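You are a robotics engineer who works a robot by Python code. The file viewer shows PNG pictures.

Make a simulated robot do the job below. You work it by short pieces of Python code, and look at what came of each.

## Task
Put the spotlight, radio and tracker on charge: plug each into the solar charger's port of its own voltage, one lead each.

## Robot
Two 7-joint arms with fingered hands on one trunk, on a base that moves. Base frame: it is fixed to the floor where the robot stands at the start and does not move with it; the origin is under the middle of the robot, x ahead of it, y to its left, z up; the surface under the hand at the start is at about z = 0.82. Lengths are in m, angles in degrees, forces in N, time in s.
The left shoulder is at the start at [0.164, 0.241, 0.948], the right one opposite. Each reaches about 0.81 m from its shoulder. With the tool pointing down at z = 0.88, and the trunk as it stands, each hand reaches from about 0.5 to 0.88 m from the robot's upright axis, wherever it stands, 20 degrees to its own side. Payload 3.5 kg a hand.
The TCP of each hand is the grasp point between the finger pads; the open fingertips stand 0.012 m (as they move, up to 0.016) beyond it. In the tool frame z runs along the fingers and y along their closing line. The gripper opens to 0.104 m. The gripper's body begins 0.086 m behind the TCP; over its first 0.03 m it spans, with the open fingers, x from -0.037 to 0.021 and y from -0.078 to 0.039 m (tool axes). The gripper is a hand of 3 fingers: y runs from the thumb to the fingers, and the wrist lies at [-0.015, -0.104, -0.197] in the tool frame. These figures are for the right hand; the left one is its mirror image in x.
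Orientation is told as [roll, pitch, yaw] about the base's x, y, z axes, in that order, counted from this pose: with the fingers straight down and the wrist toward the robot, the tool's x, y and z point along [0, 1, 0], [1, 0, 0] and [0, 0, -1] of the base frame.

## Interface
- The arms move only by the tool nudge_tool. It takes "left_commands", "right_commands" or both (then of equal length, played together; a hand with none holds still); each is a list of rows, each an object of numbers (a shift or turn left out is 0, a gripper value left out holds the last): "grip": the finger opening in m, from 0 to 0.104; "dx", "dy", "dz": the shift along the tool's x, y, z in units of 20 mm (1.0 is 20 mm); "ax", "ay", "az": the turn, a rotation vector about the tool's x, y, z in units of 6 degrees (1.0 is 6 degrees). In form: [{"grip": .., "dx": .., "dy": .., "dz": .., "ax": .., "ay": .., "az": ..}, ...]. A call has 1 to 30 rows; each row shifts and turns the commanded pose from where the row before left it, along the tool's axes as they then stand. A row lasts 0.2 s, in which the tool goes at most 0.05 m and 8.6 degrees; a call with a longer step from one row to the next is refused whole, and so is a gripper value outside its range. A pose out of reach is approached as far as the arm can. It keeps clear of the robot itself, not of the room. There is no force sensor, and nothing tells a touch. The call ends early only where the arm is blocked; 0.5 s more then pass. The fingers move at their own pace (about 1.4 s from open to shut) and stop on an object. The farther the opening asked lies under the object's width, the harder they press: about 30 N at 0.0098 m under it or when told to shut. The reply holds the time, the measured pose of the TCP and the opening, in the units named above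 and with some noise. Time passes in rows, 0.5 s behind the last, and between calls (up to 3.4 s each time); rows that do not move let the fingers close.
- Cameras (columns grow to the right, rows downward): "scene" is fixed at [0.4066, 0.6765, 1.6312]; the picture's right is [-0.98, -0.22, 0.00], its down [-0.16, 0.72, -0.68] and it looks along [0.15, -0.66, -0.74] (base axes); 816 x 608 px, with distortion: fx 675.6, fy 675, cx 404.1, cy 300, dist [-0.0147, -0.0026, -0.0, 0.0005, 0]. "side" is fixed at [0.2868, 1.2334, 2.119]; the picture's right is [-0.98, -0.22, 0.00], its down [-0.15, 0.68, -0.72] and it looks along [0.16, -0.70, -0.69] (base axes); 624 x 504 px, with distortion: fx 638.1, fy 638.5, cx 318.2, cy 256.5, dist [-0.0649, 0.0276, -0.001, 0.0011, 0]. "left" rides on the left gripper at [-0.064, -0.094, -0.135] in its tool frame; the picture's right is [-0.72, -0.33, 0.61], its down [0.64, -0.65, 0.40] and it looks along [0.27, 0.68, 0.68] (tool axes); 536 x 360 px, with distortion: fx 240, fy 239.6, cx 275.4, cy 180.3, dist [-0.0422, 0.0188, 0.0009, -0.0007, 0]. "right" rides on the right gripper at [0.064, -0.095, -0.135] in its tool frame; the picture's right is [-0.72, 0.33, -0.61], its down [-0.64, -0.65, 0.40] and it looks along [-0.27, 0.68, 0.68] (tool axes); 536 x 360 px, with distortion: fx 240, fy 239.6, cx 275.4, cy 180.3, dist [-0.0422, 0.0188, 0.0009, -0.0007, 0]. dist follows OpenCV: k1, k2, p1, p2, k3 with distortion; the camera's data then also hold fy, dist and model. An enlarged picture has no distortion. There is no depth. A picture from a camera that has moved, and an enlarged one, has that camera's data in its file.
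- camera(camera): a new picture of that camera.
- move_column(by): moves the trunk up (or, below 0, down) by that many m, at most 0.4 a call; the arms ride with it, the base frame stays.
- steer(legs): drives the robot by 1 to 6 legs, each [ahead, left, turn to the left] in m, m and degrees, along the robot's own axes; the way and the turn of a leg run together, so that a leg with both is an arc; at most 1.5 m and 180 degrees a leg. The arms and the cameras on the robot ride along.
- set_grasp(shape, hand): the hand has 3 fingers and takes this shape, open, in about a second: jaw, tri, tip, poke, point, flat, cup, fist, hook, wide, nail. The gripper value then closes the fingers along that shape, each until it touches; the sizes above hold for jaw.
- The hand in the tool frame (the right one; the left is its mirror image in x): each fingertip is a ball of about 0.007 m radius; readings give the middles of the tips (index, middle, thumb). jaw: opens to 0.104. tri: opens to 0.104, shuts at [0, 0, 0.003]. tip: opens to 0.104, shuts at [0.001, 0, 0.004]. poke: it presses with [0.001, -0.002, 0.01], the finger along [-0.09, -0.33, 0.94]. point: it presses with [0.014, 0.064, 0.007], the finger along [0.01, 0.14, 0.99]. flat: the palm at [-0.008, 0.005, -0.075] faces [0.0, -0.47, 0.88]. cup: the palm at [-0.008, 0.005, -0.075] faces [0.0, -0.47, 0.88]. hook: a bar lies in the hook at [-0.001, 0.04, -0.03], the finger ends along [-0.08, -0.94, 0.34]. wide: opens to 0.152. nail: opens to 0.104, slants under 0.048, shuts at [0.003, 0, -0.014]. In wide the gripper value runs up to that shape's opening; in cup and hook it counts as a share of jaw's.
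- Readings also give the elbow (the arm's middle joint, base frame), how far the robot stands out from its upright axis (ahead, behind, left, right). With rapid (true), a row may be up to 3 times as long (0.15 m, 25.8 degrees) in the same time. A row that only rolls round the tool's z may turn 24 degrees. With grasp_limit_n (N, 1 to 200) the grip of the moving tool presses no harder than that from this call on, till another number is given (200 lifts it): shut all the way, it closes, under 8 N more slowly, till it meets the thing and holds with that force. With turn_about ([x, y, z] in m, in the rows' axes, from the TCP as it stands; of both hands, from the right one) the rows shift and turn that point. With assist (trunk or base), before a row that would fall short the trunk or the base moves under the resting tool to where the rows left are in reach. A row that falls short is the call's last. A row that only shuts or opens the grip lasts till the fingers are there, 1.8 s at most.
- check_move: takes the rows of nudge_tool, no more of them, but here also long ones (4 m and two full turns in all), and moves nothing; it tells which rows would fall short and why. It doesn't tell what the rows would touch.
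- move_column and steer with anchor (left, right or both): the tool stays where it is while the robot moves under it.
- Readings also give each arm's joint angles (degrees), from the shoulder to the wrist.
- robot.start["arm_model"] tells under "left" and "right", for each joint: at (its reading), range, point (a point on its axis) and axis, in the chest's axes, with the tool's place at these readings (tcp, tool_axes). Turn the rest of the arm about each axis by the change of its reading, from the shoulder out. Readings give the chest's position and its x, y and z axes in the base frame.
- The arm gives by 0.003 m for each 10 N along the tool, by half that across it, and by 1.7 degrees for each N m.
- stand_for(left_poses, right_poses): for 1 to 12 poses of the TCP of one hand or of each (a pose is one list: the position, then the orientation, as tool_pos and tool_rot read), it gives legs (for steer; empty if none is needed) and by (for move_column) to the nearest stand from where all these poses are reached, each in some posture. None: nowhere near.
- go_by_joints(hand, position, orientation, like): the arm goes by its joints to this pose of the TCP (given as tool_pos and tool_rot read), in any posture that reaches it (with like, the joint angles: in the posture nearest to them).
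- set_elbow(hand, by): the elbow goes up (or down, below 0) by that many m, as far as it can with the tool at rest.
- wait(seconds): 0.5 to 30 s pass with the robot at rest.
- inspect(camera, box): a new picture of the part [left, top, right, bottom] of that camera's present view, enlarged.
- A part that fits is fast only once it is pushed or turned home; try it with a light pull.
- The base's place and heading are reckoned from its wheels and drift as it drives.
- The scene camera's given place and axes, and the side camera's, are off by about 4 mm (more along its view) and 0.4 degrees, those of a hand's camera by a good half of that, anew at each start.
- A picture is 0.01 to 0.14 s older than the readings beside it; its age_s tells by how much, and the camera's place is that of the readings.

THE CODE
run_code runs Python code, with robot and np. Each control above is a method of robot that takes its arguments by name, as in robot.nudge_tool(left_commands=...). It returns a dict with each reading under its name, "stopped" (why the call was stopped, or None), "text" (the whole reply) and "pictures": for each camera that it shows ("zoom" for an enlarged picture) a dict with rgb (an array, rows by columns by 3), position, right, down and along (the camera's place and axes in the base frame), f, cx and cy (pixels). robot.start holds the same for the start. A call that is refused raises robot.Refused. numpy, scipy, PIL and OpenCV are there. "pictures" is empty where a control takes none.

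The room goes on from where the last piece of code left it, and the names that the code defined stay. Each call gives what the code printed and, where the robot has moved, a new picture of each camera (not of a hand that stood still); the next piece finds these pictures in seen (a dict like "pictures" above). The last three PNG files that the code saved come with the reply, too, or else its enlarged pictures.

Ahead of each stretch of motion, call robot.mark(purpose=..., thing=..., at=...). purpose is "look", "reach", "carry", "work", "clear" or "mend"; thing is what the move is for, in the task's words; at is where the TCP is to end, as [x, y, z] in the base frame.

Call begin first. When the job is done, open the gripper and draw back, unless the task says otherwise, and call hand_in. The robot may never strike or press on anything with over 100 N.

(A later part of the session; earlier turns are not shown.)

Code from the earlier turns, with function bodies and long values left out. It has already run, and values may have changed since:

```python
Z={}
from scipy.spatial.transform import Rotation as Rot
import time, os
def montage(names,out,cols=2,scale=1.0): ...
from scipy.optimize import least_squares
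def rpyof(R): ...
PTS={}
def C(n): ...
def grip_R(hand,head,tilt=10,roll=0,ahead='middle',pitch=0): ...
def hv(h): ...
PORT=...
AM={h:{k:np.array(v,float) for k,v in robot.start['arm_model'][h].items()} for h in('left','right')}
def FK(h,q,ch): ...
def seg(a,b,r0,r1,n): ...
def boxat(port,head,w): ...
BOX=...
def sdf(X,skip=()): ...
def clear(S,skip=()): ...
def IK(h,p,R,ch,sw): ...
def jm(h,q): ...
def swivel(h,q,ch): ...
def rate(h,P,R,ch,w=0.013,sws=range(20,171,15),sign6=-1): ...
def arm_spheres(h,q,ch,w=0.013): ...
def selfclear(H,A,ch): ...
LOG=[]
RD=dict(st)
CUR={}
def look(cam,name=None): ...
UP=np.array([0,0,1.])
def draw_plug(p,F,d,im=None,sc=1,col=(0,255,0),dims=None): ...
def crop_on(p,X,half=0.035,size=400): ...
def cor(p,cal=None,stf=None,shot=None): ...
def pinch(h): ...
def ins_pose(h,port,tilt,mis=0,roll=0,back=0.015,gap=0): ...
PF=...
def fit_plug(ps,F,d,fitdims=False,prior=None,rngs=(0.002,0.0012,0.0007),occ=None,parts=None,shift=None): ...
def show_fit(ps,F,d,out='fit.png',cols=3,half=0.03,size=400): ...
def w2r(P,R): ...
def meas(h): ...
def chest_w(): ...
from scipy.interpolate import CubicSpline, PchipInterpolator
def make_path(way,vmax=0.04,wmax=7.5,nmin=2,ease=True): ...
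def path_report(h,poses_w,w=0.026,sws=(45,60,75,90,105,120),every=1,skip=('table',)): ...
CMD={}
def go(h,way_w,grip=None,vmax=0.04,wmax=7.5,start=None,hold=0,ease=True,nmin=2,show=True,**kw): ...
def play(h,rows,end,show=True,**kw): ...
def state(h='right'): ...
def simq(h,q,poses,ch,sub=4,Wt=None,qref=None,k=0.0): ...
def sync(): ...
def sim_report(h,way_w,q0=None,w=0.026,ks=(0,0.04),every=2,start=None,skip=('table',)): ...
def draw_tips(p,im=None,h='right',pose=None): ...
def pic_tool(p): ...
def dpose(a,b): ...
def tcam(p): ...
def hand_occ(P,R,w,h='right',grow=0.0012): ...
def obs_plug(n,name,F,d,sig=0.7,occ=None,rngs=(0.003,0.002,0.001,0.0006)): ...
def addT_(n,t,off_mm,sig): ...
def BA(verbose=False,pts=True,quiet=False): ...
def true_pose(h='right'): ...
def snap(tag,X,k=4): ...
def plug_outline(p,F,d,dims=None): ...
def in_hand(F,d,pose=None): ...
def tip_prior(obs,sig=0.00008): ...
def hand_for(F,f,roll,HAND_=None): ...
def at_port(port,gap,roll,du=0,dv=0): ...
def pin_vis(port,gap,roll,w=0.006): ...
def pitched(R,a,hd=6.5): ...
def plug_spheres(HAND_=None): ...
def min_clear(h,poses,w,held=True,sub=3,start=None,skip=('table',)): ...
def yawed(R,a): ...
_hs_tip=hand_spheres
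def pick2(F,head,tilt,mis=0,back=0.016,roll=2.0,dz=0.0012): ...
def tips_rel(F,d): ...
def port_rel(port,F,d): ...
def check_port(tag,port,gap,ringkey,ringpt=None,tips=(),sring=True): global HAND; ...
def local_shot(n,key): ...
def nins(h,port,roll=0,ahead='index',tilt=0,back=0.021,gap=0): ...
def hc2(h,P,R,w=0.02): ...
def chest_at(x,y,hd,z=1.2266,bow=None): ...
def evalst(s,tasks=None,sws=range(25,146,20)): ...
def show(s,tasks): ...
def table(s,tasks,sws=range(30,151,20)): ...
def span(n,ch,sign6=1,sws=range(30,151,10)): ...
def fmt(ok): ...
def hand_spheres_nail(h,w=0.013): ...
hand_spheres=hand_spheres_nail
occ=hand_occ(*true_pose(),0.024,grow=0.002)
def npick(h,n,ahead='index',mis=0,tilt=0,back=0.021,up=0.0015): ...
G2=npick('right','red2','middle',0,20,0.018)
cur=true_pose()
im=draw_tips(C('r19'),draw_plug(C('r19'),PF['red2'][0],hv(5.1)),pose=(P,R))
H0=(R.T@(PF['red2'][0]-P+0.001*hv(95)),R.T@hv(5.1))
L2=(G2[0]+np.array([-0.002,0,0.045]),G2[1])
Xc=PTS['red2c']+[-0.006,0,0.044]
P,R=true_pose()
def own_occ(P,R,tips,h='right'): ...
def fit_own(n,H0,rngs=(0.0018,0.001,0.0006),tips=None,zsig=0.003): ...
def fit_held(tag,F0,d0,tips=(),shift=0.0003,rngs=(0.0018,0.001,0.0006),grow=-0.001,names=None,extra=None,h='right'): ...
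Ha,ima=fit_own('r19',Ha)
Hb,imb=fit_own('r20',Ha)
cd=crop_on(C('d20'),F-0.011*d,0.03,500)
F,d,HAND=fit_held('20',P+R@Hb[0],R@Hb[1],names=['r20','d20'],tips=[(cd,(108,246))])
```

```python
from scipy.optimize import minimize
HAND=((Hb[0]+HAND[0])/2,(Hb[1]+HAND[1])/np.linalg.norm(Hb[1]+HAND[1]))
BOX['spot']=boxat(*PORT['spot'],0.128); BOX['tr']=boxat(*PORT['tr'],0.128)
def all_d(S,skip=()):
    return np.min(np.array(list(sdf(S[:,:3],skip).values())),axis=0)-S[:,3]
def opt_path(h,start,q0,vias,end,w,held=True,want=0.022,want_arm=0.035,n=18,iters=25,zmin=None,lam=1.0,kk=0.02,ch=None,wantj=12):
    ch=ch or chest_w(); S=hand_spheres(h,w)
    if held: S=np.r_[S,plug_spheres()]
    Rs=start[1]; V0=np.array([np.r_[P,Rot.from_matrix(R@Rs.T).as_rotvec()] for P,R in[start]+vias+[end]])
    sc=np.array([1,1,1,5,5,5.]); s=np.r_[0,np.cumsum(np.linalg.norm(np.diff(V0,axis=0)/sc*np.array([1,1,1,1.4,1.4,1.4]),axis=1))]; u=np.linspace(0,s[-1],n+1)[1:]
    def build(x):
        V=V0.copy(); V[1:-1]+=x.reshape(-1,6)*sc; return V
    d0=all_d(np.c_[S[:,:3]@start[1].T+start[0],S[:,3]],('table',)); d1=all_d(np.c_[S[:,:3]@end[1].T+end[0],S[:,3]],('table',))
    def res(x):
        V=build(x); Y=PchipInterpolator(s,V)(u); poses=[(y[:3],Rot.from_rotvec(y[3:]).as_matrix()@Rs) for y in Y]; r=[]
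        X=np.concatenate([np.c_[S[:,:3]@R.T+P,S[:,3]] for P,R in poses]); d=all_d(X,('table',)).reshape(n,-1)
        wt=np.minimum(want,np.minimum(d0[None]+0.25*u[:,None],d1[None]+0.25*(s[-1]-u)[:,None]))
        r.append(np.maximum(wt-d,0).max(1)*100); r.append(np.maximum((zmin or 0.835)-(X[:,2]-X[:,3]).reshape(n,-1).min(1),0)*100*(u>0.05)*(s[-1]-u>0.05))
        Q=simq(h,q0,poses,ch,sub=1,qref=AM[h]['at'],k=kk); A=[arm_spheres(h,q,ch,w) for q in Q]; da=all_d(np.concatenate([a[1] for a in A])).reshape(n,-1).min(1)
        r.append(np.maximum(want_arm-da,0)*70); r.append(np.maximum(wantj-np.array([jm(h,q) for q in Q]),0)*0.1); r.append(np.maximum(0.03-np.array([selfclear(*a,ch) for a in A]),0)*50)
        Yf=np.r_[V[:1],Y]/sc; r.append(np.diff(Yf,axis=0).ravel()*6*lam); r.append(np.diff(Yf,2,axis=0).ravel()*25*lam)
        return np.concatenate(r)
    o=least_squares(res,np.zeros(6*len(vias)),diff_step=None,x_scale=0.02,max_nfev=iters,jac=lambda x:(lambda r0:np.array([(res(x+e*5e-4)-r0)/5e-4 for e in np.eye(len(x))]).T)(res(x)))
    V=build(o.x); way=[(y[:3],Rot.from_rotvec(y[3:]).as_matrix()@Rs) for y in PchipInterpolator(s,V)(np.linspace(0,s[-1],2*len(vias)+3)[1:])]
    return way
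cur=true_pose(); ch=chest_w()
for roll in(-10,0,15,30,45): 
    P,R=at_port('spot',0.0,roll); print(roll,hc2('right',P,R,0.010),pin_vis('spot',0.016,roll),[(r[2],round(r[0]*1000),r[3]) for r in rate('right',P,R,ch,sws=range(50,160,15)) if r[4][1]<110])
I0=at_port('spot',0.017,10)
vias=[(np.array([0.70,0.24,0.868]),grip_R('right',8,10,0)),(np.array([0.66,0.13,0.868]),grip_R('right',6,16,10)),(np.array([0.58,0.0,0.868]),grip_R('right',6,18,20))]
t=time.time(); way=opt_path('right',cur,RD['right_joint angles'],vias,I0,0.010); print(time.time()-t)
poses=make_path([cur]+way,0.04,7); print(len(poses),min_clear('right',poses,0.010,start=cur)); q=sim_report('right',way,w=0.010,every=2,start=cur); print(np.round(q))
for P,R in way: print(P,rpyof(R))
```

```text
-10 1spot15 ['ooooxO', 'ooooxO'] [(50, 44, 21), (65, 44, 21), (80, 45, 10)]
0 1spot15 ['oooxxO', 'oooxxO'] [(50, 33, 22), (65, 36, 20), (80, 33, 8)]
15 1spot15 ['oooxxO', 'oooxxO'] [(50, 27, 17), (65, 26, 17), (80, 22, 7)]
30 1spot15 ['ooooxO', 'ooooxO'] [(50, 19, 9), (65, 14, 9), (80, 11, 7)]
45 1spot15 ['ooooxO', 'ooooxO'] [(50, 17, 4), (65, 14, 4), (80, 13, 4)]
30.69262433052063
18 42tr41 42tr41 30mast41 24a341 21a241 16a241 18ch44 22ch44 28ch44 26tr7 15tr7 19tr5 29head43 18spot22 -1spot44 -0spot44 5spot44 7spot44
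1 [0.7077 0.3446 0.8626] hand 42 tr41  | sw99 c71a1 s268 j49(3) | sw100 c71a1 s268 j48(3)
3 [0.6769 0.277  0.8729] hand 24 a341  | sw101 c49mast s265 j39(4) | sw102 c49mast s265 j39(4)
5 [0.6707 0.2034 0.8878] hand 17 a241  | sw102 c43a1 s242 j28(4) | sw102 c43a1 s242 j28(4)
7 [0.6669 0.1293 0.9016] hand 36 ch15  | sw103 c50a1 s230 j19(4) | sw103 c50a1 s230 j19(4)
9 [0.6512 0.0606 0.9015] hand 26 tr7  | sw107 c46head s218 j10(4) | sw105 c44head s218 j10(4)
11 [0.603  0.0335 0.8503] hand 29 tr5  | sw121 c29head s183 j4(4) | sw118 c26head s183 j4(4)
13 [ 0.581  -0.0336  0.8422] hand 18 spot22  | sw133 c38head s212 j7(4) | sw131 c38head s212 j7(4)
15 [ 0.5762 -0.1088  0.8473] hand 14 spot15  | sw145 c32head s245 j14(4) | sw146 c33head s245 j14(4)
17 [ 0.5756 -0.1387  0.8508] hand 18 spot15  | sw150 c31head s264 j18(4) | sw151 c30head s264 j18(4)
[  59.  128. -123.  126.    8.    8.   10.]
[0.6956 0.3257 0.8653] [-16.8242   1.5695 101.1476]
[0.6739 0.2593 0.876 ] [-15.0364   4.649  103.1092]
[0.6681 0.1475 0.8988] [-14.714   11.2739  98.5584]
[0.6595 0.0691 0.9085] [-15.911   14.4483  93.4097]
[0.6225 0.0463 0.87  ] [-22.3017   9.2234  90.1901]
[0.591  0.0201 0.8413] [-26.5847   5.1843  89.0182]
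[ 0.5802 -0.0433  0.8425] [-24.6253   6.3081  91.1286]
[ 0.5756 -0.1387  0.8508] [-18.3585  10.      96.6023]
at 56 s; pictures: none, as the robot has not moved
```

```python
import inspect as _insp
names=['go','play','make_path','rows_of','opt_path','at_port','hand_for','nins','ins_pose','npick','grip_R','check_port','fit_held','port_rel','snap','sim_report','simq','rate','min_clear','hc2','true_pose','upd','state','in_hand','fit_own']
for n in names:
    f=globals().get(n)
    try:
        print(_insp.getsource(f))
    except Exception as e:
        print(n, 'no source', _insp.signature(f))
```

```text
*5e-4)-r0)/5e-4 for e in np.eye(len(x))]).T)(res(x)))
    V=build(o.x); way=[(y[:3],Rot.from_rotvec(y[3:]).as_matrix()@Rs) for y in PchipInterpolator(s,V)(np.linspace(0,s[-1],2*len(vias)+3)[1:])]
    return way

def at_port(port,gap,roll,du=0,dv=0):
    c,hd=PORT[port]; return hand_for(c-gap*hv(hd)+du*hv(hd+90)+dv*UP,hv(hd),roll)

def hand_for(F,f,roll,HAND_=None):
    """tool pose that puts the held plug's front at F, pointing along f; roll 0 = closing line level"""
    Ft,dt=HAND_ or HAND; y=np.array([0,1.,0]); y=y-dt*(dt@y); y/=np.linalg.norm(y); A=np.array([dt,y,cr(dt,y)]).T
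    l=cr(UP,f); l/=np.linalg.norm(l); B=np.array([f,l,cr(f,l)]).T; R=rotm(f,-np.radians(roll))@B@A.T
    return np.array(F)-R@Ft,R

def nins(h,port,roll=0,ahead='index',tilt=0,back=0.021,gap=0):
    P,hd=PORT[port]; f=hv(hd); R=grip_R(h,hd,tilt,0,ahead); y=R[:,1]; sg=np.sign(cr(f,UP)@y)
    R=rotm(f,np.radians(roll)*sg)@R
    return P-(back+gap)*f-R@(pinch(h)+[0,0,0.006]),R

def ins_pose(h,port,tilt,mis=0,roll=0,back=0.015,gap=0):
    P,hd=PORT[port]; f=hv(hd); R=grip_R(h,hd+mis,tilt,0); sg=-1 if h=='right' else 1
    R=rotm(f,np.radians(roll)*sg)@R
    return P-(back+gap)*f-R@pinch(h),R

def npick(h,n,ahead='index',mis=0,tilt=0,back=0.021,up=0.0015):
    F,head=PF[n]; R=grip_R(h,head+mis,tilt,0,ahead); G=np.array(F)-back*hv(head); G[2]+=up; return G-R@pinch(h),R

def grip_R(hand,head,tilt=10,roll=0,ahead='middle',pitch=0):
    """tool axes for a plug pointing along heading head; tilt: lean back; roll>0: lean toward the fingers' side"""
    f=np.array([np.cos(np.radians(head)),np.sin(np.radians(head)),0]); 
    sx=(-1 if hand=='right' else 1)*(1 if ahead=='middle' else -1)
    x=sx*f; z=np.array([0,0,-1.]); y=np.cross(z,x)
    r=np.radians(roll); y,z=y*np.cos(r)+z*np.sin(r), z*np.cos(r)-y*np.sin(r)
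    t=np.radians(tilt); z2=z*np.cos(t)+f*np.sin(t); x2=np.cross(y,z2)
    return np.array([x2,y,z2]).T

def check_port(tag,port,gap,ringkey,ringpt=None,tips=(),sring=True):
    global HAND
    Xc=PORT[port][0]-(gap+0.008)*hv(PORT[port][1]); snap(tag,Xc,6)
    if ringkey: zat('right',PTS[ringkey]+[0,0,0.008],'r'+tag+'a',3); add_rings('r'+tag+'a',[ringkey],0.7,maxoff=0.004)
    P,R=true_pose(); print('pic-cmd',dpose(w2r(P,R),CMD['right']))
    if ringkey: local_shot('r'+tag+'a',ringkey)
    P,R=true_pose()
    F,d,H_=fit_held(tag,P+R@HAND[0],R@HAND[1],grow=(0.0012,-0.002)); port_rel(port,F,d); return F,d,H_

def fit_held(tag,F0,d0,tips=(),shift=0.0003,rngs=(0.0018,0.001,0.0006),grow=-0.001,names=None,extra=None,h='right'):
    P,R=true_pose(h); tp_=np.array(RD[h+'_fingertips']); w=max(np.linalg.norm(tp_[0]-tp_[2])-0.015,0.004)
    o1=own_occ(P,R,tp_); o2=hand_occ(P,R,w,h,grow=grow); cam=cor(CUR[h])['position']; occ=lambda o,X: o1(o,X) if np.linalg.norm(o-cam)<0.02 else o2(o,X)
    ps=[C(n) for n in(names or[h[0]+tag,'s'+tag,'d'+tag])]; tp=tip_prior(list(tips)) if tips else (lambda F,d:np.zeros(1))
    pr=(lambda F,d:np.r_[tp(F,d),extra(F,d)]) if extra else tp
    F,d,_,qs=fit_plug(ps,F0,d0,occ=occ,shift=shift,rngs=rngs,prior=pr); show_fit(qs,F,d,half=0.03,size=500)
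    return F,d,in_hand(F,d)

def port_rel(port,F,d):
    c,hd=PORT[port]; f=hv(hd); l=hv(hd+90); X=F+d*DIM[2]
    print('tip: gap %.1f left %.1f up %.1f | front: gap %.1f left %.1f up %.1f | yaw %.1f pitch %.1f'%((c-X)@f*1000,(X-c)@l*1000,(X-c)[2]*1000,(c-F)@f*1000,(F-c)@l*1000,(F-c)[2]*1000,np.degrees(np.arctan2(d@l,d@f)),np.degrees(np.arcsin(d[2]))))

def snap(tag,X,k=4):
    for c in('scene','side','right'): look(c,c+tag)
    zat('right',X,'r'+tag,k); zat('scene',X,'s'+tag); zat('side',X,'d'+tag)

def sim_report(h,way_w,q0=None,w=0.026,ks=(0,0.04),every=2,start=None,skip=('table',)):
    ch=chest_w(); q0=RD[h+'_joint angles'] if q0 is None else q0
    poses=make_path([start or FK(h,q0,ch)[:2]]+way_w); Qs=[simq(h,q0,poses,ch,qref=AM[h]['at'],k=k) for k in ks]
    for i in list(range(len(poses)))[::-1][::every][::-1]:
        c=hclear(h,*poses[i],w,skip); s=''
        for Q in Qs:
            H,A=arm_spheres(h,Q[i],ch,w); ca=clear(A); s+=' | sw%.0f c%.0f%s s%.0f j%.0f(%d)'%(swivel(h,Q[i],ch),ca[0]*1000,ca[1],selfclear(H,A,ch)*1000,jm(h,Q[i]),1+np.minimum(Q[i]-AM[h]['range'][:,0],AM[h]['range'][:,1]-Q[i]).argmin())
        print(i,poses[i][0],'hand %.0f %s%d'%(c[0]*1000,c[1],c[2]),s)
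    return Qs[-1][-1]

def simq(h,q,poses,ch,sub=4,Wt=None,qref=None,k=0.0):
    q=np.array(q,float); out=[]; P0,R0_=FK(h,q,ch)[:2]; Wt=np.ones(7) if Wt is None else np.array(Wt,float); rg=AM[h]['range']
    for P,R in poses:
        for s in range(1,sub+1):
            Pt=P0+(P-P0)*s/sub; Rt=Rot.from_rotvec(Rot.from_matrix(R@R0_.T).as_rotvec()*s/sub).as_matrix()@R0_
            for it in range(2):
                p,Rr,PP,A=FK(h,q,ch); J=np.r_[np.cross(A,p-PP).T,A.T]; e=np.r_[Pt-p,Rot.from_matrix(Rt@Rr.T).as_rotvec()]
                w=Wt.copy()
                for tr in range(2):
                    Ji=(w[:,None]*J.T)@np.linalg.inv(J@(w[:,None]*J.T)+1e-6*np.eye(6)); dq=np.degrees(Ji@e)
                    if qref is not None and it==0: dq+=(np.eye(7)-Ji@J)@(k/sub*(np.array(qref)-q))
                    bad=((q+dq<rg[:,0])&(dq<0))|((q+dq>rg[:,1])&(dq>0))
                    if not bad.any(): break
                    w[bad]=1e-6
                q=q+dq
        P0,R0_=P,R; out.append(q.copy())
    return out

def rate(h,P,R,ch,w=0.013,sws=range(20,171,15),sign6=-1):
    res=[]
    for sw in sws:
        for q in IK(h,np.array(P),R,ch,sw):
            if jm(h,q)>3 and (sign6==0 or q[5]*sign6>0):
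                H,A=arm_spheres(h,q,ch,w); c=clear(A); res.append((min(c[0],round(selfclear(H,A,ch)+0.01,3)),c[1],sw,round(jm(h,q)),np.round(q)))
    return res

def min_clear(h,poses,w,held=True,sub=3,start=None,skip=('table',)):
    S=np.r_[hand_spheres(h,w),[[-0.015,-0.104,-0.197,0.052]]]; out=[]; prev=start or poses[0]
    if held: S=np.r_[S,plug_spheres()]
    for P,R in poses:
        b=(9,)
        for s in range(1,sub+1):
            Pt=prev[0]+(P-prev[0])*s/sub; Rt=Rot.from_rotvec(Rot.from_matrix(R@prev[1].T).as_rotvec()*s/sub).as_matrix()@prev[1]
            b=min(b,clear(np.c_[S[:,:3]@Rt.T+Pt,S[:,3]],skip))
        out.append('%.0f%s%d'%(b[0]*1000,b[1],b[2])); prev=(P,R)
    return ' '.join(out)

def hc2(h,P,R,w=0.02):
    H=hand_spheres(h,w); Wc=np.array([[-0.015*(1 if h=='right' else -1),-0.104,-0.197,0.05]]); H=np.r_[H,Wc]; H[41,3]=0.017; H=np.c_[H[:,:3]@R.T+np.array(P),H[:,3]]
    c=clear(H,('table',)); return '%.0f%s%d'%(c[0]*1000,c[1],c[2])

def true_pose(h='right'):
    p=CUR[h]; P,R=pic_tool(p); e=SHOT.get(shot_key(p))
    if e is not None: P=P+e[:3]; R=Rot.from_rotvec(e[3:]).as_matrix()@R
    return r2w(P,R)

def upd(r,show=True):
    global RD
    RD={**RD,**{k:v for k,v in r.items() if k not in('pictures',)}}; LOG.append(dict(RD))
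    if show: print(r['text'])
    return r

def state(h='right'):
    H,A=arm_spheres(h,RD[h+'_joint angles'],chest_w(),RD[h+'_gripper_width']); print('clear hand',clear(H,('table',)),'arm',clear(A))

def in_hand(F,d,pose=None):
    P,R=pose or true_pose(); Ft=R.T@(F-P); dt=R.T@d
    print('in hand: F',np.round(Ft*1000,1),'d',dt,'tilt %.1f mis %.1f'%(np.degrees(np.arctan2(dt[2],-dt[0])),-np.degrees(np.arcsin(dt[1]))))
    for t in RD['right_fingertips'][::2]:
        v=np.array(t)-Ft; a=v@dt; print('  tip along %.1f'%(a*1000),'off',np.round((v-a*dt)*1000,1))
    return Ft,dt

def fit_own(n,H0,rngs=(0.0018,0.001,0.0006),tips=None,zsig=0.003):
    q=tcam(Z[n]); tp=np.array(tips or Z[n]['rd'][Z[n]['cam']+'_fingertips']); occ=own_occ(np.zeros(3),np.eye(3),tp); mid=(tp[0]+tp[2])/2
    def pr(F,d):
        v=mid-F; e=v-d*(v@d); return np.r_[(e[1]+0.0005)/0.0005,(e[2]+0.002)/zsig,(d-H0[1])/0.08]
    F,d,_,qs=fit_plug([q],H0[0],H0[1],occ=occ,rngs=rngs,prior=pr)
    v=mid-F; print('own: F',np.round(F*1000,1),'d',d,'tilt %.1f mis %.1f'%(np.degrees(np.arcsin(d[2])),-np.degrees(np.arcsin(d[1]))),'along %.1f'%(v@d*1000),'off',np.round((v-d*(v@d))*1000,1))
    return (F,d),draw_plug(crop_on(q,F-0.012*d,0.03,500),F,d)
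at 56 s; pictures: none, as the robot has not moved
```

```python
print(RD['text'] if 'text' in RD else '')
print(HAND)
P,R=true_pose(); print(P,R)
snap('H5',P+R@HAND[0]-0.012*(R@HAND[1]),4)
F,d,H_=fit_held('H5',P+R@HAND[0],R@HAND[1],grow=(0.0012,-0.002))
```

```text
time_s: 55.5
left_tool_pos: [0.2526, 0.6058, 1.3647]
left_tool_rot: [0.0, 0.2, 48.4]
left_gripper_width: 0.1037
left_shape: jaw
left_fingertips: [[-0.0065, 0.0579, 0.0034], [0.0111, 0.0591, 0.0045], [0.0, -0.0591, 0.0021]]
left_joint angles: [124.0, 41.4, -58.0, 88.4, 81.5, -115.4, 43.2]
left_elbow: [-0.0009, 0.5679, 1.3476]
right_tool_pos: [0.7415, 0.3603, 0.859]
right_tool_rot: [-20.1, -0.3, 93.9]
right_gripper_width: 0.0092
right_shape: nail
right_fingertips: [[0.0033, 0.0108, -0.0146], [-0.0095, -0.0032, -0.0535], [0.0023, -0.0138, -0.0153]]
right_joint angles: [79.2, 47.8, -96.8, 82.5, 59.3, -30.3, -0.7]
right_elbow: [0.6444, -0.0036, 1.1504]
right joints allow a turn about the tool's z of: [160.0, 0.0]
trunk travel left (down, up): [-0.32, 0.434]
robot x, y, heading: [0.1274, 0.0889, 48.1]
stands out: [0.642, 0.24, 0.498, 0.512]
chest position: [0.1576, 0.1196, 1.2251]
chest axes: [[0.6622, 0.7408, -0.1127], [-0.7456, 0.6664, 0.0], [0.0751, 0.084, 0.9936]]
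(array([-0.0138, -0.0004, -0.0066]), array([-0.949 , -0.0018,  0.3153]))
[0.7338 0.3716 0.8592] [[-0.9359 -0.0839  0.342 ]
 [-0.0774  0.9965  0.0324]
 [-0.3435  0.0038 -0.9391]]
Traceback (most recent call last):
  File "code83", line 5, in <module>
    F,d,H_=fit_held('H5',P+R@HAND[0],R@HAND[1],grow=(0.0012,-0.002))
           ~~~~~~~~^^^^^^^^^^^^^^^^^^^^^^^^^^^^^^^^^^^^^^^^^^^^^^^^^
  File "code79", line 15, in fit_held
    o1=own_occ(P,R,tp_); o2=hand_occ(P,R,w,h,grow=grow); cam=cor(CUR[h])['position']; occ=lambda o,X: o1(o,X) if np.linalg.norm(o-cam)<0.02 else o2(o,X)
                            ~~~~~~~~^^^^^^^^^^^^^^^^^^^
  File "code41", line 2, in hand_occ
    H=hand_spheres(h,w)[:-2]; Hc=H[:,:3]@R.T+P; r=H[:,3]+grow
                                                  ~~~~~~^~~~~
ValueError: operands could not be broadcast together with shapes (41,) (2,)
at 56 s; pictures: 257_zoom.png, 258_zoom.png, 259_zoom.png
```

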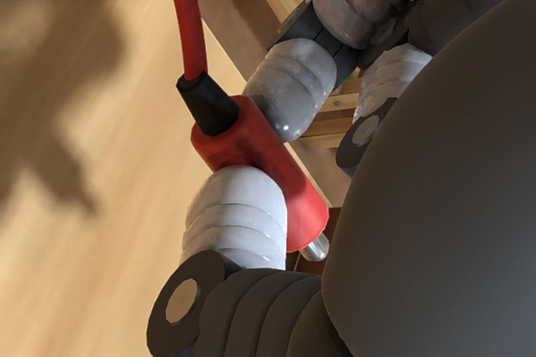

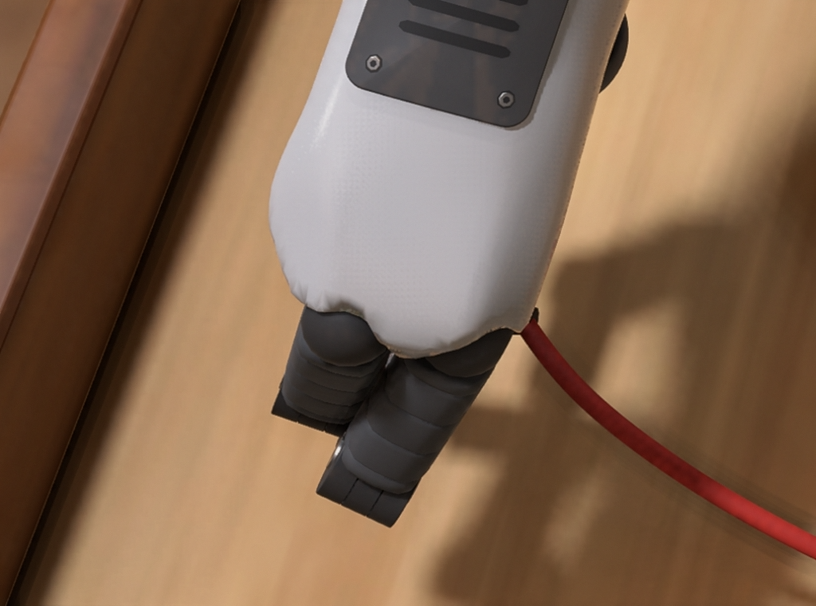

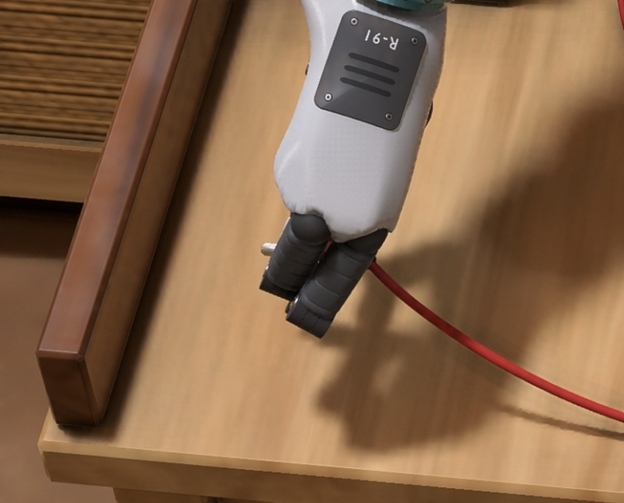

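```python
H_,im=fit_own('rH5',HAND)
from PIL import Image
Image.fromarray(Z['sceneH5']['rgb']).resize((1224,912)).save('a.png')
Image.fromarray(Z['sideH5']['rgb']).resize((1248,1008)).save('b.png')
```

```text
F [-0.0142 -0.0007 -0.0064] sd [0.26 0.33 0.4 ] head 179.9 pitch 18.5 sd [0.4 0.4] n [49]  
own: F [-14.2  -0.7  -6.4] d [-0.948   0.0024  0.3181] tilt 18.5 mis -0.1 along -18.8 off [-0.9 -0.8 -2.5]
at 56 s; pictures: a.png, b.png
```

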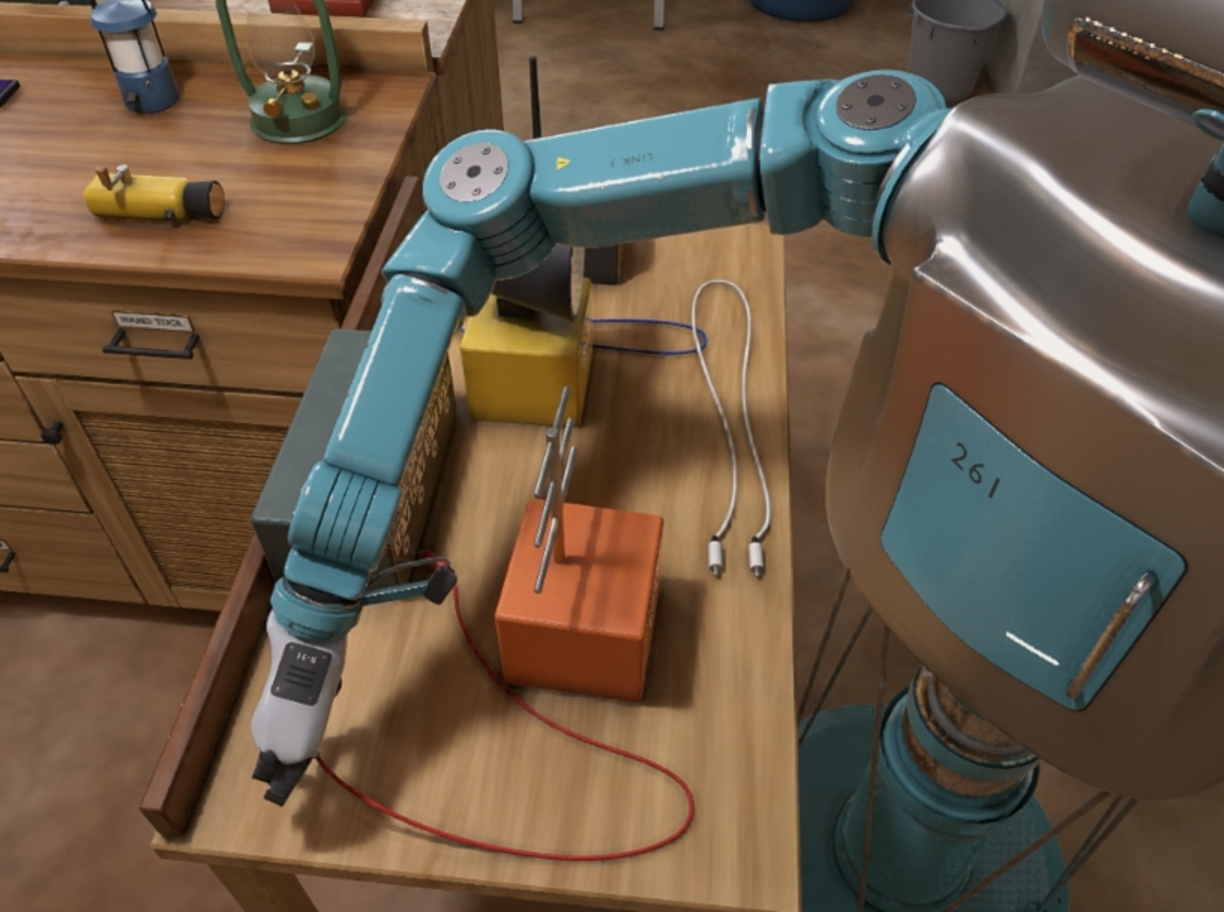

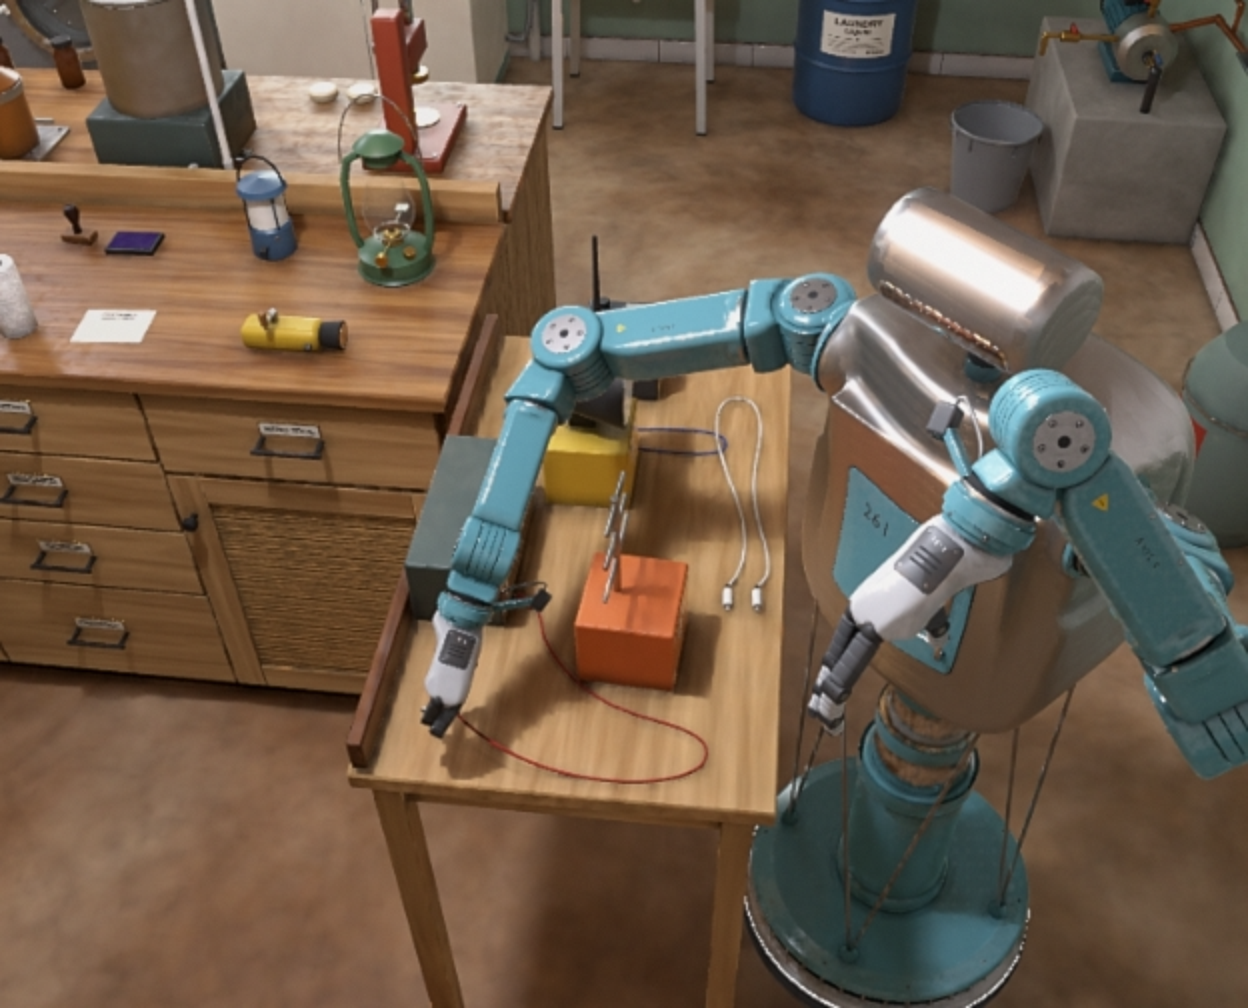

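```python
HAND=(np.array([-0.014,-0.0005,-0.0065]),np.array([-0.9485,0,0.3168]))
ch=chest_w(); print(ch, ch[0]+ch[1]@AM['right']['point'][1]); print(AM['right']['range'], AM['right']['at'])
for i,(P,R) in enumerate(way): print(i,P,np.round(np.degrees(Rot.from_matrix(R@way[-1][1].T).as_rotvec())))
```

```text
(array([0.1555, 0.1213, 1.2249]), array([[ 0.6496, -0.7567,  0.0737],
       [ 0.7519,  0.6537,  0.0853],
       [-0.1127,  0.    ,  0.9936]])) [ 0.3505 -0.0209  1.2226]
[[ -66.  170.]
 [ -23.  147.]
 [-147.  147.]
 [   2.  144.]
 [-164.  164.]
 [-115.  115.]
 [-172.  172.]] [ 158.48   25.98  -68.62   83.98   94.67 -115.16   60.33]
0 [0.6956 0.3257 0.8653] [8. 3. 4.]
1 [0.6739 0.2593 0.876 ] [5. 4. 6.]
2 [0.6681 0.1475 0.8988] [-2.  3.  1.]
3 [0.6595 0.0691 0.9085] [-5.  2. -4.]
4 [0.6225 0.0463 0.87  ] [ 1. -4. -6.]
5 [0.591  0.0201 0.8413] [ 5. -8. -6.]
6 [ 0.5802 -0.0433  0.8425] [ 4. -6. -5.]
7 [ 0.5756 -0.1387  0.8508] [0. 0. 0.]
at 56 s; pictures: none, as the robot has not moved
```

```python
def sim2(h,start,way_w,q0,ch,w=0.011,k=0.02,held=True,vmax=0.045,wmax=8,every=1,verbose=True):
    poses=make_path([start]+way_w,vmax,wmax); Q=simq(h,q0,poses,ch,qref=AM[h]['at'],k=k)
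    S=hand_spheres(h,w)
    if held: S=np.r_[S,plug_spheres()]
    for i,((P,R),q) in enumerate(zip(poses,Q)):
        if verbose and (i%every==0 or i==len(poses)-1):
            c=clear(np.c_[S[:,:3]@R.T+P,S[:,3]],('table',)); H,A=arm_spheres(h,q,ch,w); ca=clear(A)
            print(i,np.round(P,3),'hand %.0f %s%d'%(c[0]*1000,c[1],c[2]),'| sw%.0f arm %.0f%s self %.0f jm %.0f'%(swivel(h,q,ch),ca[0]*1000,ca[1],selfclear(H,A,ch)*1000,jm(h,q)),np.round(q).astype(int))
    return Q[-1]
q0=np.array(RD['right_joint angles']); S0=true_pose(); ch0=chest_w()
bx,by,bh=ch0[0][0]-0.39*np.sin(np.radians(6.47))*np.cos(np.radians(49.2)),ch0[0][1]-0.39*np.sin(np.radians(6.47))*np.sin(np.radians(49.2)),49.2
print(bx,by)
for dz in (0,0.05,0.10):
    ch=chest_at(bx,by,bh,1.225+dz)
    for roll in(-10,0,10,20):
        P,R=at_port('spot',0.0,roll); print(dz,roll,hc2('right',P,R,0.011),[(r[2],int(r[0]*1000),r[3],int(r[4][3]),int(r[4][5])) for r in rate('right',P,R,ch,sws=range(40,161,20))])
```

```text
0.12678540753147705 0.08801938321114242
0 -10 1spot15 [(40, 44, 12, 109, -103), (60, 44, 25, 109, -86), (80, 45, 10, 109, -69), (120, 43, 5, 109, -42)]
0 0 1spot15 [(40, 31, 14, 117, -101), (60, 35, 24, 117, -84), (80, 33, 8, 117, -66), (120, 28, 5, 117, -33)]
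0 10 1spot15 [(40, 27, 15, 124, -100), (60, 31, 20, 124, -83), (80, 30, 7, 124, -65), (120, 32, 6, 124, -29), (140, 21, 16, 124, -12), (160, 14, 20, 124, -13)]
0 20 1spot15 [(40, 24, 14, 130, -100), (60, 22, 14, 130, -84), (80, 16, 7, 130, -67), (120, 14, 9, 130, -31), (140, 11, 14, 130, -14), (160, 19, 14, 130, -8)]
0.05 -10 1spot15 [(40, 42, 19, 102, -96), (60, 43, 26, 102, -80), (80, 45, 13, 102, -65), (120, 42, 4, 102, -38)]
0.05 0 1spot15 [(40, 30, 21, 110, -94), (60, 34, 24, 110, -78), (80, 32, 11, 110, -61), (120, 28, 7, 110, -29), (160, 25, 10, 110, -24)]
0.05 10 1spot15 [(40, 27, 23, 117, -92), (60, 28, 23, 117, -76), (80, 30, 9, 117, -59), (120, 30, 9, 117, -24), (140, 23, 12, 117, -7), (160, 16, 27, 117, -13)]
0.05 20 1spot15 [(40, 27, 21, 123, -91), (60, 21, 21, 123, -77), (80, 16, 9, 123, -61), (100, 13, 4, 123, -45), (120, 12, 9, 123, -29), (140, 11, 16, 123, -14), (160, 18, 21, 123, -13)]
0.1 -10 1spot15 [(40, 41, 25, 92, -90), (60, 42, 27, 92, -75), (80, 44, 16, 92, -60), (100, 43, 6, 92, -47)]
0.1 0 1spot15 [(40, 30, 29, 101, -86), (60, 33, 25, 101, -71), (80, 30, 13, 101, -55)]
0.1 10 1spot15 [(40, 26, 28, 108, -84), (60, 27, 24, 108, -69), (80, 29, 12, 108, -53), (160, 18, 13, 108, -14)]
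0.1 20 1spot15 [(40, 25, 28, 114, -82), (60, 20, 23, 114, -69), (80, 15, 12, 114, -55), (160, 19, 30, 114, -16)]
at 56 s; pictures: none, as the robot has not moved
```

```python
import time
def ride(h,q,ch0,dz,n=6):
    P,R=FK(h,q,ch0)[:2]; z0=ch0[0][2]
    for i in range(1,n+1):
        ch=chest_at(bx,by,bh,z0+dz*i/n); q=simq(h,q,[(P+dz*i/n*UP,R)],ch,sub=1)[-1]
    return q,ch
q1,ch1=ride('right',q0,ch0,0.09); S1=(S0[0]+0.09*UP,S0[1]); print(np.round(q1),swivel('right',q1,ch1))
E=at_port('spot',0.040,0); I0=at_port('spot',0.017,0)
vias=[(np.array([0.675,0.22,0.94]),E[1]),(np.array([0.655,0.06,0.925]),E[1]),(np.array([0.57,-0.03,0.88]),E[1])]
sim2('right',S1,vias+[E,I0],q1,ch1)
t=time.time(); way1=opt_path('right',S1,q1,vias,E,0.011,ch=ch1,wantj=15,want=0.025,want_arm=0.04,iters=20); print(time.time()-t)
for k in(0.02,0,0.05): print('k',k); sim2('right',S1,way1+[I0],q1,ch1,k=k,every=1 if k==0.02 else 3)
```

```text
[ 76.  41. -99.  69.  73. -27. -13.] 100.15115343611099
0 [0.729 0.362 0.949] hand 54 a141 | sw100 arm 91a1 self 245 jm 47 [  76   43 -100   72   71  -27  -10]
1 [0.714 0.333 0.947] hand 41 a141 | sw101 arm 77mast self 257 jm 47 [  75   49 -100   82   64  -28   -4]
2 [0.697 0.293 0.945] hand 20 mast41 | sw101 arm 60mast self 272 jm 47 [  74   56 -100   92   57  -28    1]
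3 [0.683 0.253 0.942] hand 13 a141 | sw103 arm 49mast self 262 jm 44 [  72   64 -100  100   52  -27    4]
4 [0.673 0.211 0.939] hand 16 a241 | sw105 arm 40a1 self 245 jm 37 [  70   71 -101  107   48  -26    6]
5 [0.668 0.168 0.936] hand 27 ch43 | sw109 arm 55a1 self 238 jm 33 [  68   78 -102  111   46  -22    6]
6 [0.665 0.125 0.933] hand 32 ch43 | sw113 arm 78head self 239 jm 30 [  67   85 -105  114   46  -18    3]
7 [0.66  0.082 0.928] hand 40 ch43 | sw118 arm 46head self 247 jm 28 [  66   91 -107  116   47  -13   -2]
8 [0.645 0.043 0.92 ] hand 18 head40 | sw124 arm 16head self 251 jm 26 [  66   96 -112  118   39   -8    3]
9 [0.615 0.016 0.906] hand -7 head39 | sw127 arm 17head self 240 jm 14 [  82  101 -133  121   18   -7   17]
10 [ 0.583 -0.009  0.89 ] hand 5 head38 | sw131 arm 15head self 223 jm 2 [  88  106 -145  123  -10   -7   38]
11 [ 0.566 -0.045  0.875] hand 24 head38 | sw145 arm 30head self 219 jm 4 [  75  105 -143  121  -77  -11  103]
12 [ 0.559 -0.086  0.864] hand 18 spot43 | sw155 arm 37head self 233 jm 2 [  72  106 -145  116 -106  -16  129]
13 [ 0.554 -0.128  0.853] hand 28 spot43 | sw169 arm 54head self 254 jm 2 [  63  104 -145  110 -113  -27  137]
14 [ 0.567 -0.138  0.851] hand 16 spot43 | sw170 arm 48head self 271 jm 5 [  60  102 -142  106 -117  -30  142]
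15 [ 0.575 -0.137  0.851] hand 7 spot43 | sw169 arm 41head self 277 jm 7 [  58  102 -140  105 -117  -30  144]
20.85771417617798
k 0.02
0 [0.73  0.362 0.948] hand 56 a141 | sw101 arm 92a1 self 245 jm 47 [  76   43 -100   72   72  -27  -12]
1 [0.718 0.331 0.946] hand 46 a141 | sw101 arm 80mast self 257 jm 47 [  75   49 -100   80   67  -27   -8]
2 [0.703 0.291 0.943] hand 30 mast41 | sw102 arm 68mast self 272 jm 46 [  74   56 -101   90   63  -26   -4]
3 [0.689 0.25  0.941] hand 21 a141 | sw104 arm 59mast self 270 jm 46 [  73   64 -101   98   59  -25   -2]
4 [0.678 0.208 0.939] hand 24 a241 | sw106 arm 49a1 self 252 jm 39 [  71   71 -102  105   54  -24    1]
5 [0.669 0.166 0.938] hand 27 ch43 | sw109 arm 58a1 self 240 jm 33 [  69   78 -103  111   50  -23    2]
6 [0.661 0.123 0.937] hand 37 ch43 | sw112 arm 82head self 235 jm 28 [  68   85 -104  116   46  -20    3]
7 [0.649 0.082 0.935] hand 41 tr3 | sw117 arm 53head self 234 jm 24 [  66   92 -107  120   41  -17    4]
8 [0.628 0.044 0.928] hand 28 head40 | sw122 arm 32head self 232 jm 21 [  66   98 -113  123   28  -13   12]
9 [0.596 0.019 0.915] hand 14 head39 | sw127 arm 35head self 221 jm 17 [  76  102 -129  127    9  -13   25]
10 [ 0.569 -0.007  0.896] hand 22 head38 | sw130 arm 30head self 207 jm 2 [  87  107 -145  127   -3  -11   29]
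11 [ 0.558 -0.046  0.879] hand 31 spot43 | sw142 arm 48head self 210 jm 1 [  81  109 -146  123  -57   -8   80]
12 [ 0.554 -0.086  0.865] hand 22 spot43 | sw155 arm 43head self 228 jm 1 [  73  107 -146  117 -102  -15  125]
13 [ 0.553 -0.128  0.854] hand 29 spot43 | sw169 arm 55head self 253 jm 2 [  63  104 -145  110 -113  -27  136]
14 [ 0.567 -0.138  0.851] hand 16 spot43 | sw170 arm 48head self 271 jm 5 [  59  102 -142  106 -116  -30  142]
15 [ 0.575 -0.137  0.851] hand 7 spot43 | sw170 arm 41head self 277 jm 8 [  57  102 -139  105 -117  -30  144]
k 0
0 [0.73  0.362 0.948] hand 56 a141 | sw100 arm 92a1 self 245 jm 47 [  76   43 -100   72   72  -27  -12]
3 [0.689 0.25  0.941] hand 21 a141 | sw103 arm 59mast self 270 jm 46 [  72   64 -101   98   59  -26   -2]
6 [0.661 0.123 0.937] hand 37 ch43 | sw112 arm 82head self 235 jm 28 [  66   85 -102  116   46  -20    2]
9 [0.596 0.019 0.915] hand 14 head39 | sw127 arm 36head self 221 jm 17 [  74  102 -127  127    6  -13   28]
12 [ 0.554 -0.086  0.865] hand 22 spot43 | sw154 arm 43head self 228 jm 1 [  73  108 -146  117 -103  -15  125]
15 [ 0.575 -0.137  0.851] hand 7 spot43 | sw168 arm 40head self 277 jm 4 [  62  103 -143  105 -120  -28  146]
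k 0.05
0 [0.73  0.362 0.948] hand 56 a141 | sw101 arm 92a1 self 245 jm 47 [  76   43 -100   72   72  -27  -12]
3 [0.689 0.25  0.941] hand 21 a141 | sw104 arm 59mast self 270 jm 45 [  73   64 -102   98   58  -25   -1]
6 [0.661 0.123 0.937] hand 37 ch43 | sw112 arm 82head self 235 jm 28 [  70   85 -107  116   46  -20    3]
9 [0.596 0.019 0.915] hand 14 head39 | sw126 arm 33head self 221 jm 16 [  80  103 -131  127   13  -13   21]
12 [ 0.554 -0.086  0.865] hand 22 spot43 | sw156 arm 43head self 228 jm 2 [  71  107 -145  117 -101  -16  124]
15 [ 0.575 -0.137  0.851] hand 7 spot43 | sw171 arm 41head self 277 jm 11 [  52  100 -136  105 -115  -31  143]
at 56 s; pictures: none, as the robot has not moved
```

```python
def swmap(h,P,R,ch,w=0.011,sws=range(30,181,10),sign6=-1):
    s=''
    for sw in sws:
        best=None
        for q in IK(h,np.array(P),R,ch,sw):
            if (sign6==0 or q[5]*sign6>0) and q[1]>-23 and q[1]<147 and (best is None or jm(h,q)>jm(h,best)): best=q
        if best is None or jm(h,best)<0: s+='    --  '; continue
        H,A=arm_spheres(h,best,ch,w); s+=' %3.0f/%-3.0f'%(min(clear(A)[0],selfclear(H,A,ch))*1000,jm(h,best))
    return s
R_=E[1]
pts=[(0.733,0.371,0.87),(0.69,0.25,0.88),(0.665,0.14,0.89),(0.655,0.08,0.90),(0.62,0.045,0.89),(0.58,0.02,0.87),(0.55,-0.01,0.86),(0.55,-0.07,0.855),(0.555,-0.139,0.851),(0.592,-0.135,0.851)]
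for dz in(0,0.06,0.12):
    ch=chest_at(bx,by,bh,1.225+dz); print('dz',dz,' '*22,''.join('%8d'%s for s in range(30,181,10)))
    for p in pts: print(p,hc2('right',p,R_,0.011).ljust(10),swmap('right',p,R_,ch))
print([ (l['time_s']) for l in LOG])
```

```text
dz 0                              30      40      50      60      70      80      90     100     110     120     130     140     150     160     170     180
(0.733, 0.371, 0.87) 58tr41      -12/47   12/51   18/56   18/62   29/62   47/62   70/62   87/47   89/33   89/20   88/8      --      --      --      --      --  
(0.69, 0.25, 0.88) 17a341       23/33   -1/33  -23/33  -40/33  -40/33  -20/33   17/33   40/33   40/26   41/5    48/7    49/12   42/9    40/1      --      --  
(0.665, 0.14, 0.89) 35tr8        13/18    1/18   -8/18  -16/18  -19/18  -15/18    0/18   21/18   41/18   57/18   66/18   62/18   62/18   62/15   61/7      --  
(0.655, 0.08, 0.9) 26head43     -3/14   -6/14   -8/14   -9/14   -7/14   -3/14    3/10   11/14   20/14   28/14   20/14   20/14   21/14   23/14   26/14   28/7  
(0.62, 0.045, 0.89) -3head43     -7/9    -8/9    -8/9    -9/9    -9/9   -10/9    -9/9    -8/9    -5/9     4/9    10/9    -6/9    -6/9    -7/9    -8/9    -8/9  
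(0.58, 0.02, 0.87) 13head39      9/6     7/6     6/6     5/6     5/6     5/6     6/6     7/6     7/6     9/6     6/6    24/6    13/6     8/6     6/6     6/6  
(0.55, -0.01, 0.86) 38head38      7/5    30/5    42/5    41/5    40/5    40/5    40/1    39/1    38/5    37/5    39/5    40/5    50/5    44/5    40/5    39/5  
(0.55, -0.07, 0.855) 39spot12     12/8    25/12   42/12   52/12   51/12   52/7    52/0      --      --    53/4    56/10   45/12   45/12   44/12   45/12   44/12 
(0.555, -0.139, 0.851) 38spot15     41/2    46/10   55/19   69/23   67/15   66/7    65/0      --      --      --    60/3    57/6      --    57/4    57/20   59/23 
(0.592, -0.135, 0.851) 1spot15      31/5    32/14   33/22   35/24   36/16   34/8    32/1      --      --    28/5    26/10     --      --    26/2    26/16   28/24 
dz 0.06                              30      40      50      60      70      80      90     100     110     120     130     140     150     160     170     180
(0.733, 0.371, 0.87) 58tr41      -10/43    7/48   21/52   33/56   44/59   54/61   64/62   72/49   78/37   80/25   82/14   82/3      --      --      --      --  
(0.69, 0.25, 0.88) 17a341       20/46   19/46    1/46  -11/46   -6/46   14/46   42/46   40/46   39/36   42/18   51/4      --      --      --      --      --  
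(0.665, 0.14, 0.89) 35tr8        21/30   12/30    4/30   -3/30   -4/30    2/30   15/30   32/30   49/30   62/10     --    63/5    62/7    62/6    61/5    62/0  
(0.655, 0.08, 0.9) 26head43      6/25    2/25   -0/25   -1/25    0/25    4/25    9/25   16/19   24/6    22/25   23/25   20/25   20/24   22/18   24/14   28/10 
(0.62, 0.045, 0.89) -3head43     -4/20   -5/20   -6/20   -7/20   -8/20   -9/20   -9/14   -7/7      --     9/11   -4/20   -4/20   -6/20   -8/20   -8/17   -9/10 
(0.58, 0.02, 0.87) 13head39     10/17    8/17    7/17    6/17    6/17    6/15    6/10    7/4      --      --    16/5    22/17   12/17    8/17    6/15    6/7  
(0.55, -0.01, 0.86) 38head38      8/15   37/15   43/15   42/15   41/15   41/11   40/6    38/1      --      --      --    47/1    48/15   44/15   40/15   37/11 
(0.55, -0.07, 0.855) 39spot12      5/15   24/19   48/21   54/21   53/15   53/9    54/4      --      --      --      --      --    45/4    47/15   45/21   44/21 
(0.555, -0.139, 0.851) 38spot15     31/11   41/19   56/25   66/23   65/16   64/9    64/3      --      --    63/4    60/2    57/1      --    56/5    58/11   60/26 
(0.592, -0.135, 0.851) 1spot15      29/15   31/22   33/30   35/24   34/17   32/11   31/5    31/0    30/6    28/5    26/4      --      --    26/12   28/23   30/29 
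dz 0.12                              30      40      50      60      70      80      90     100     110     120     130     140     150     160     170     180
(0.733, 0.371, 0.87) 58tr41      -16/37   -5/37    6/37   18/37   29/37   39/37   48/37   55/37   58/37   61/24   63/1      --      --      --      --      --  
(0.69, 0.25, 0.88) 17a341       22/47   28/53   32/59   28/61   33/61   41/61   42/61   41/59   39/42   42/27   52/13   41/1      --      --      --      --  
(0.665, 0.14, 0.89) 35tr8        31/43   24/43   18/43   14/43   13/43   19/43   29/43   44/43   56/43   64/36   62/12     --      --      --      --      --  
(0.655, 0.08, 0.9) 26head43     15/37   11/37    9/37    8/37    8/37   11/37   16/37   22/37   28/37   20/37   24/13     --      --      --      --      --  
(0.62, 0.045, 0.89) -3head43     -4/32   -4/32   -4/32   -4/32   -5/30   -7/28   -8/26   -6/24    2/25   10/31   -9/32     --      --      --      --      --  
(0.58, 0.02, 0.87) 13head39     12/26   10/29    9/29    8/27    8/24    7/21    7/19    7/17    9/16    6/17   24/23   16/29     --      --      --      --  
(0.55, -0.01, 0.86) 38head38     16/18   46/24   45/27   44/23   44/19   42/16   39/13   37/10   37/8    40/7    40/7    51/10   46/28     --      --      --  
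(0.55, -0.07, 0.855) 39spot12      9/16   30/21   56/26   56/23   56/18   56/13   54/9    53/5    52/2      --      --      --      --      --    45/21     --  
(0.555, -0.139, 0.851) 38spot15     31/20   44/23   61/26   63/24   63/19   63/13   63/8    63/3      --      --      --      --      --      --      --      --  
(0.592, -0.135, 0.851) 1spot15      28/24   30/29   32/32   32/26   31/21   30/16   30/11   29/6    28/2      --      --      --      --      --      --    30/12 
[3.9, 4.8, 7.8, 10.8, 12.9, 14.1, 15.9, 17.6, 20.3, 21.2, 28.2, 33.3, 34.6, 35.9, 37.7, 39.4, 41.7, 43.3, 45.5, 48.1, 49.0, 51.2, 52.7, 53.6, 55.5]
at 56 s; pictures: none, as the robot has not moved
```

```python
W={}
for roll in (10,18):
    E=at_port('spot',0.042,roll); I0=at_port('spot',0.017,roll)
    vias=[(np.array([0.675,0.24,0.875]),pitched(E[1],8)),(np.array([0.66,0.075,0.895]),E[1]),(np.array([0.585,0.02,0.85]),pitched(E[1],5)),(np.array([0.556,-0.05,0.85]),pitched(E[1],5))]
    t=time.time(); w_=opt_path('right',S0,q0,vias,E,0.011,ch=ch0,wantj=12,want=0.022,want_arm=0.032,iters=22); print(roll,time.time()-t); W[roll]=w_+[I0]
    sim2('right',S0,W[roll],q0,ch0)
```

```text
10 23.652071475982666
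0 [0.728 0.362 0.86 ] hand 43 tr41 | sw99 arm 79a1 self 260 jm 50 [ 80  49 -97  85  61 -31  -2]
1 [0.712 0.334 0.864] hand 47 a341 | sw100 arm 76a1 self 270 jm 48 [ 81  54 -99  91  66 -32  -5]
2 [0.693 0.295 0.868] hand 33 mast41 | sw101 arm 69mast self 282 jm 46 [  82   61 -100   98   71  -34   -8]
3 [0.679 0.254 0.872] hand 30 a241 | sw101 arm 61mast self 264 jm 39 [  83   67 -101  105   72  -36   -9]
4 [0.671 0.211 0.877] hand 19 a241 | sw102 arm 57a1 self 250 jm 33 [  83   74 -102  111   73  -38  -11]
5 [0.667 0.168 0.882] hand 20 ch43 | sw103 arm 50a1 self 240 jm 27 [  84   81 -103  117   71  -41  -11]
6 [0.664 0.125 0.886] hand 28 ch43 | sw104 arm 53a1 self 234 jm 22 [  85   88 -103  122   70  -44  -11]
7 [0.658 0.082 0.888] hand 30 tr8 | sw105 arm 50head self 228 jm 17 [  84   95 -105  127   66  -44  -11]
8 [0.638 0.044 0.88 ] hand 22 tr8 | sw110 arm 31head self 212 jm 10 [  82  103 -109  134   53  -42   -4]
9 [0.608 0.02  0.86 ] hand 29 head40 | sw117 arm 28head self 187 jm 4 [  82  107 -121  140   27  -40   12]
10 [ 0.582 -0.01   0.842] hand 25 head39 | sw126 arm 25head self 193 jm 4 [  83  114 -131  140   13  -30   15]
11 [ 0.564 -0.049  0.834] hand 24 spot43 | sw136 arm 41head self 207 jm 7 [  80  123 -136  137    8  -16   11]
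12 [ 0.554 -0.091  0.833] hand 23 spot43 | sw144 arm 50head self 220 jm 12 [  74  128 -134  132    7   -2    8]
13 [ 0.551 -0.133  0.846] hand 31 spot43 | sw151 arm 54head self 241 jm 15 [  64  131 -129  129    7    5    7]
14 [ 0.567 -0.14   0.851] hand 16 spot43 | sw152 arm 39head self 258 jm 17 [  60  129 -124  127    8    7    8]
15 [ 0.575 -0.139  0.851] hand 7 spot43 | sw151 arm 30head self 263 jm 18 [  59  128 -123  126    9    8    9]
18 15.604582786560059
0 [0.728 0.362 0.861] hand 45 tr41 | sw99 arm 80a1 self 260 jm 49 [ 80  49 -98  84  62 -31  -2]
1 [0.711 0.334 0.866] hand 48 a341 | sw99 arm 76a1 self 268 jm 48 [ 82  53 -99  90  68 -35  -7]
2 [0.691 0.295 0.872] hand 35 mast41 | sw100 arm 71mast self 278 jm 47 [  84   58 -100   97   74  -40  -11]
3 [0.677 0.253 0.877] hand 28 a241 | sw100 arm 65mast self 268 jm 41 [  86   64 -101  103   76  -44  -13]
4 [0.67 0.21 0.88] hand 21 a241 | sw101 arm 60mast self 254 jm 35 [  86   71 -102  109   77  -46  -14]
5 [0.668 0.165 0.882] hand 20 ch43 | sw102 arm 55a1 self 246 jm 29 [  87   78 -103  115   76  -48  -16]
6 [0.666 0.121 0.884] hand 27 ch43 | sw103 arm 56a1 self 243 jm 25 [  87   85 -104  119   74  -48  -18]
7 [0.664 0.077 0.885] hand 29 tr9 | sw105 arm 54head self 241 jm 20 [  86   93 -106  124   71  -49  -19]
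8 [0.642 0.042 0.876] hand 20 tr9 | sw107 arm 37head self 220 jm 13 [  84   99 -109  131   59  -49  -11]
9 [0.606 0.023 0.858] hand 28 tr19 | sw113 arm 28head self 190 jm 6 [  82  101 -115  138   43  -48    1]
10 [ 0.578 -0.007  0.842] hand 27 head40 | sw122 arm 22head self 186 jm 3 [  79  108 -124  141   29  -38    4]
11 [ 0.561 -0.047  0.835] hand 29 spot43 | sw133 arm 30head self 201 jm 4 [  76  118 -129  140   23  -26    0]
12 [ 0.553 -0.091  0.834] hand 24 spot43 | sw142 arm 45head self 214 jm 8 [  71  124 -129  136   21  -15   -5]
13 [ 0.551 -0.133  0.847] hand 31 spot43 | sw149 arm 52head self 234 jm 9 [  62  129 -125  135   22   -8   -8]
14 [ 0.567 -0.142  0.851] hand 16 spot43 | sw151 arm 38head self 251 jm 11 [  57  128 -121  133   24   -5   -7]
15 [ 0.576 -0.14   0.851] hand 7 spot43 | sw151 arm 29head self 257 jm 12 [  56  127 -118  132   25   -5   -7]
at 56 s; pictures: none, as the robot has not moved
```

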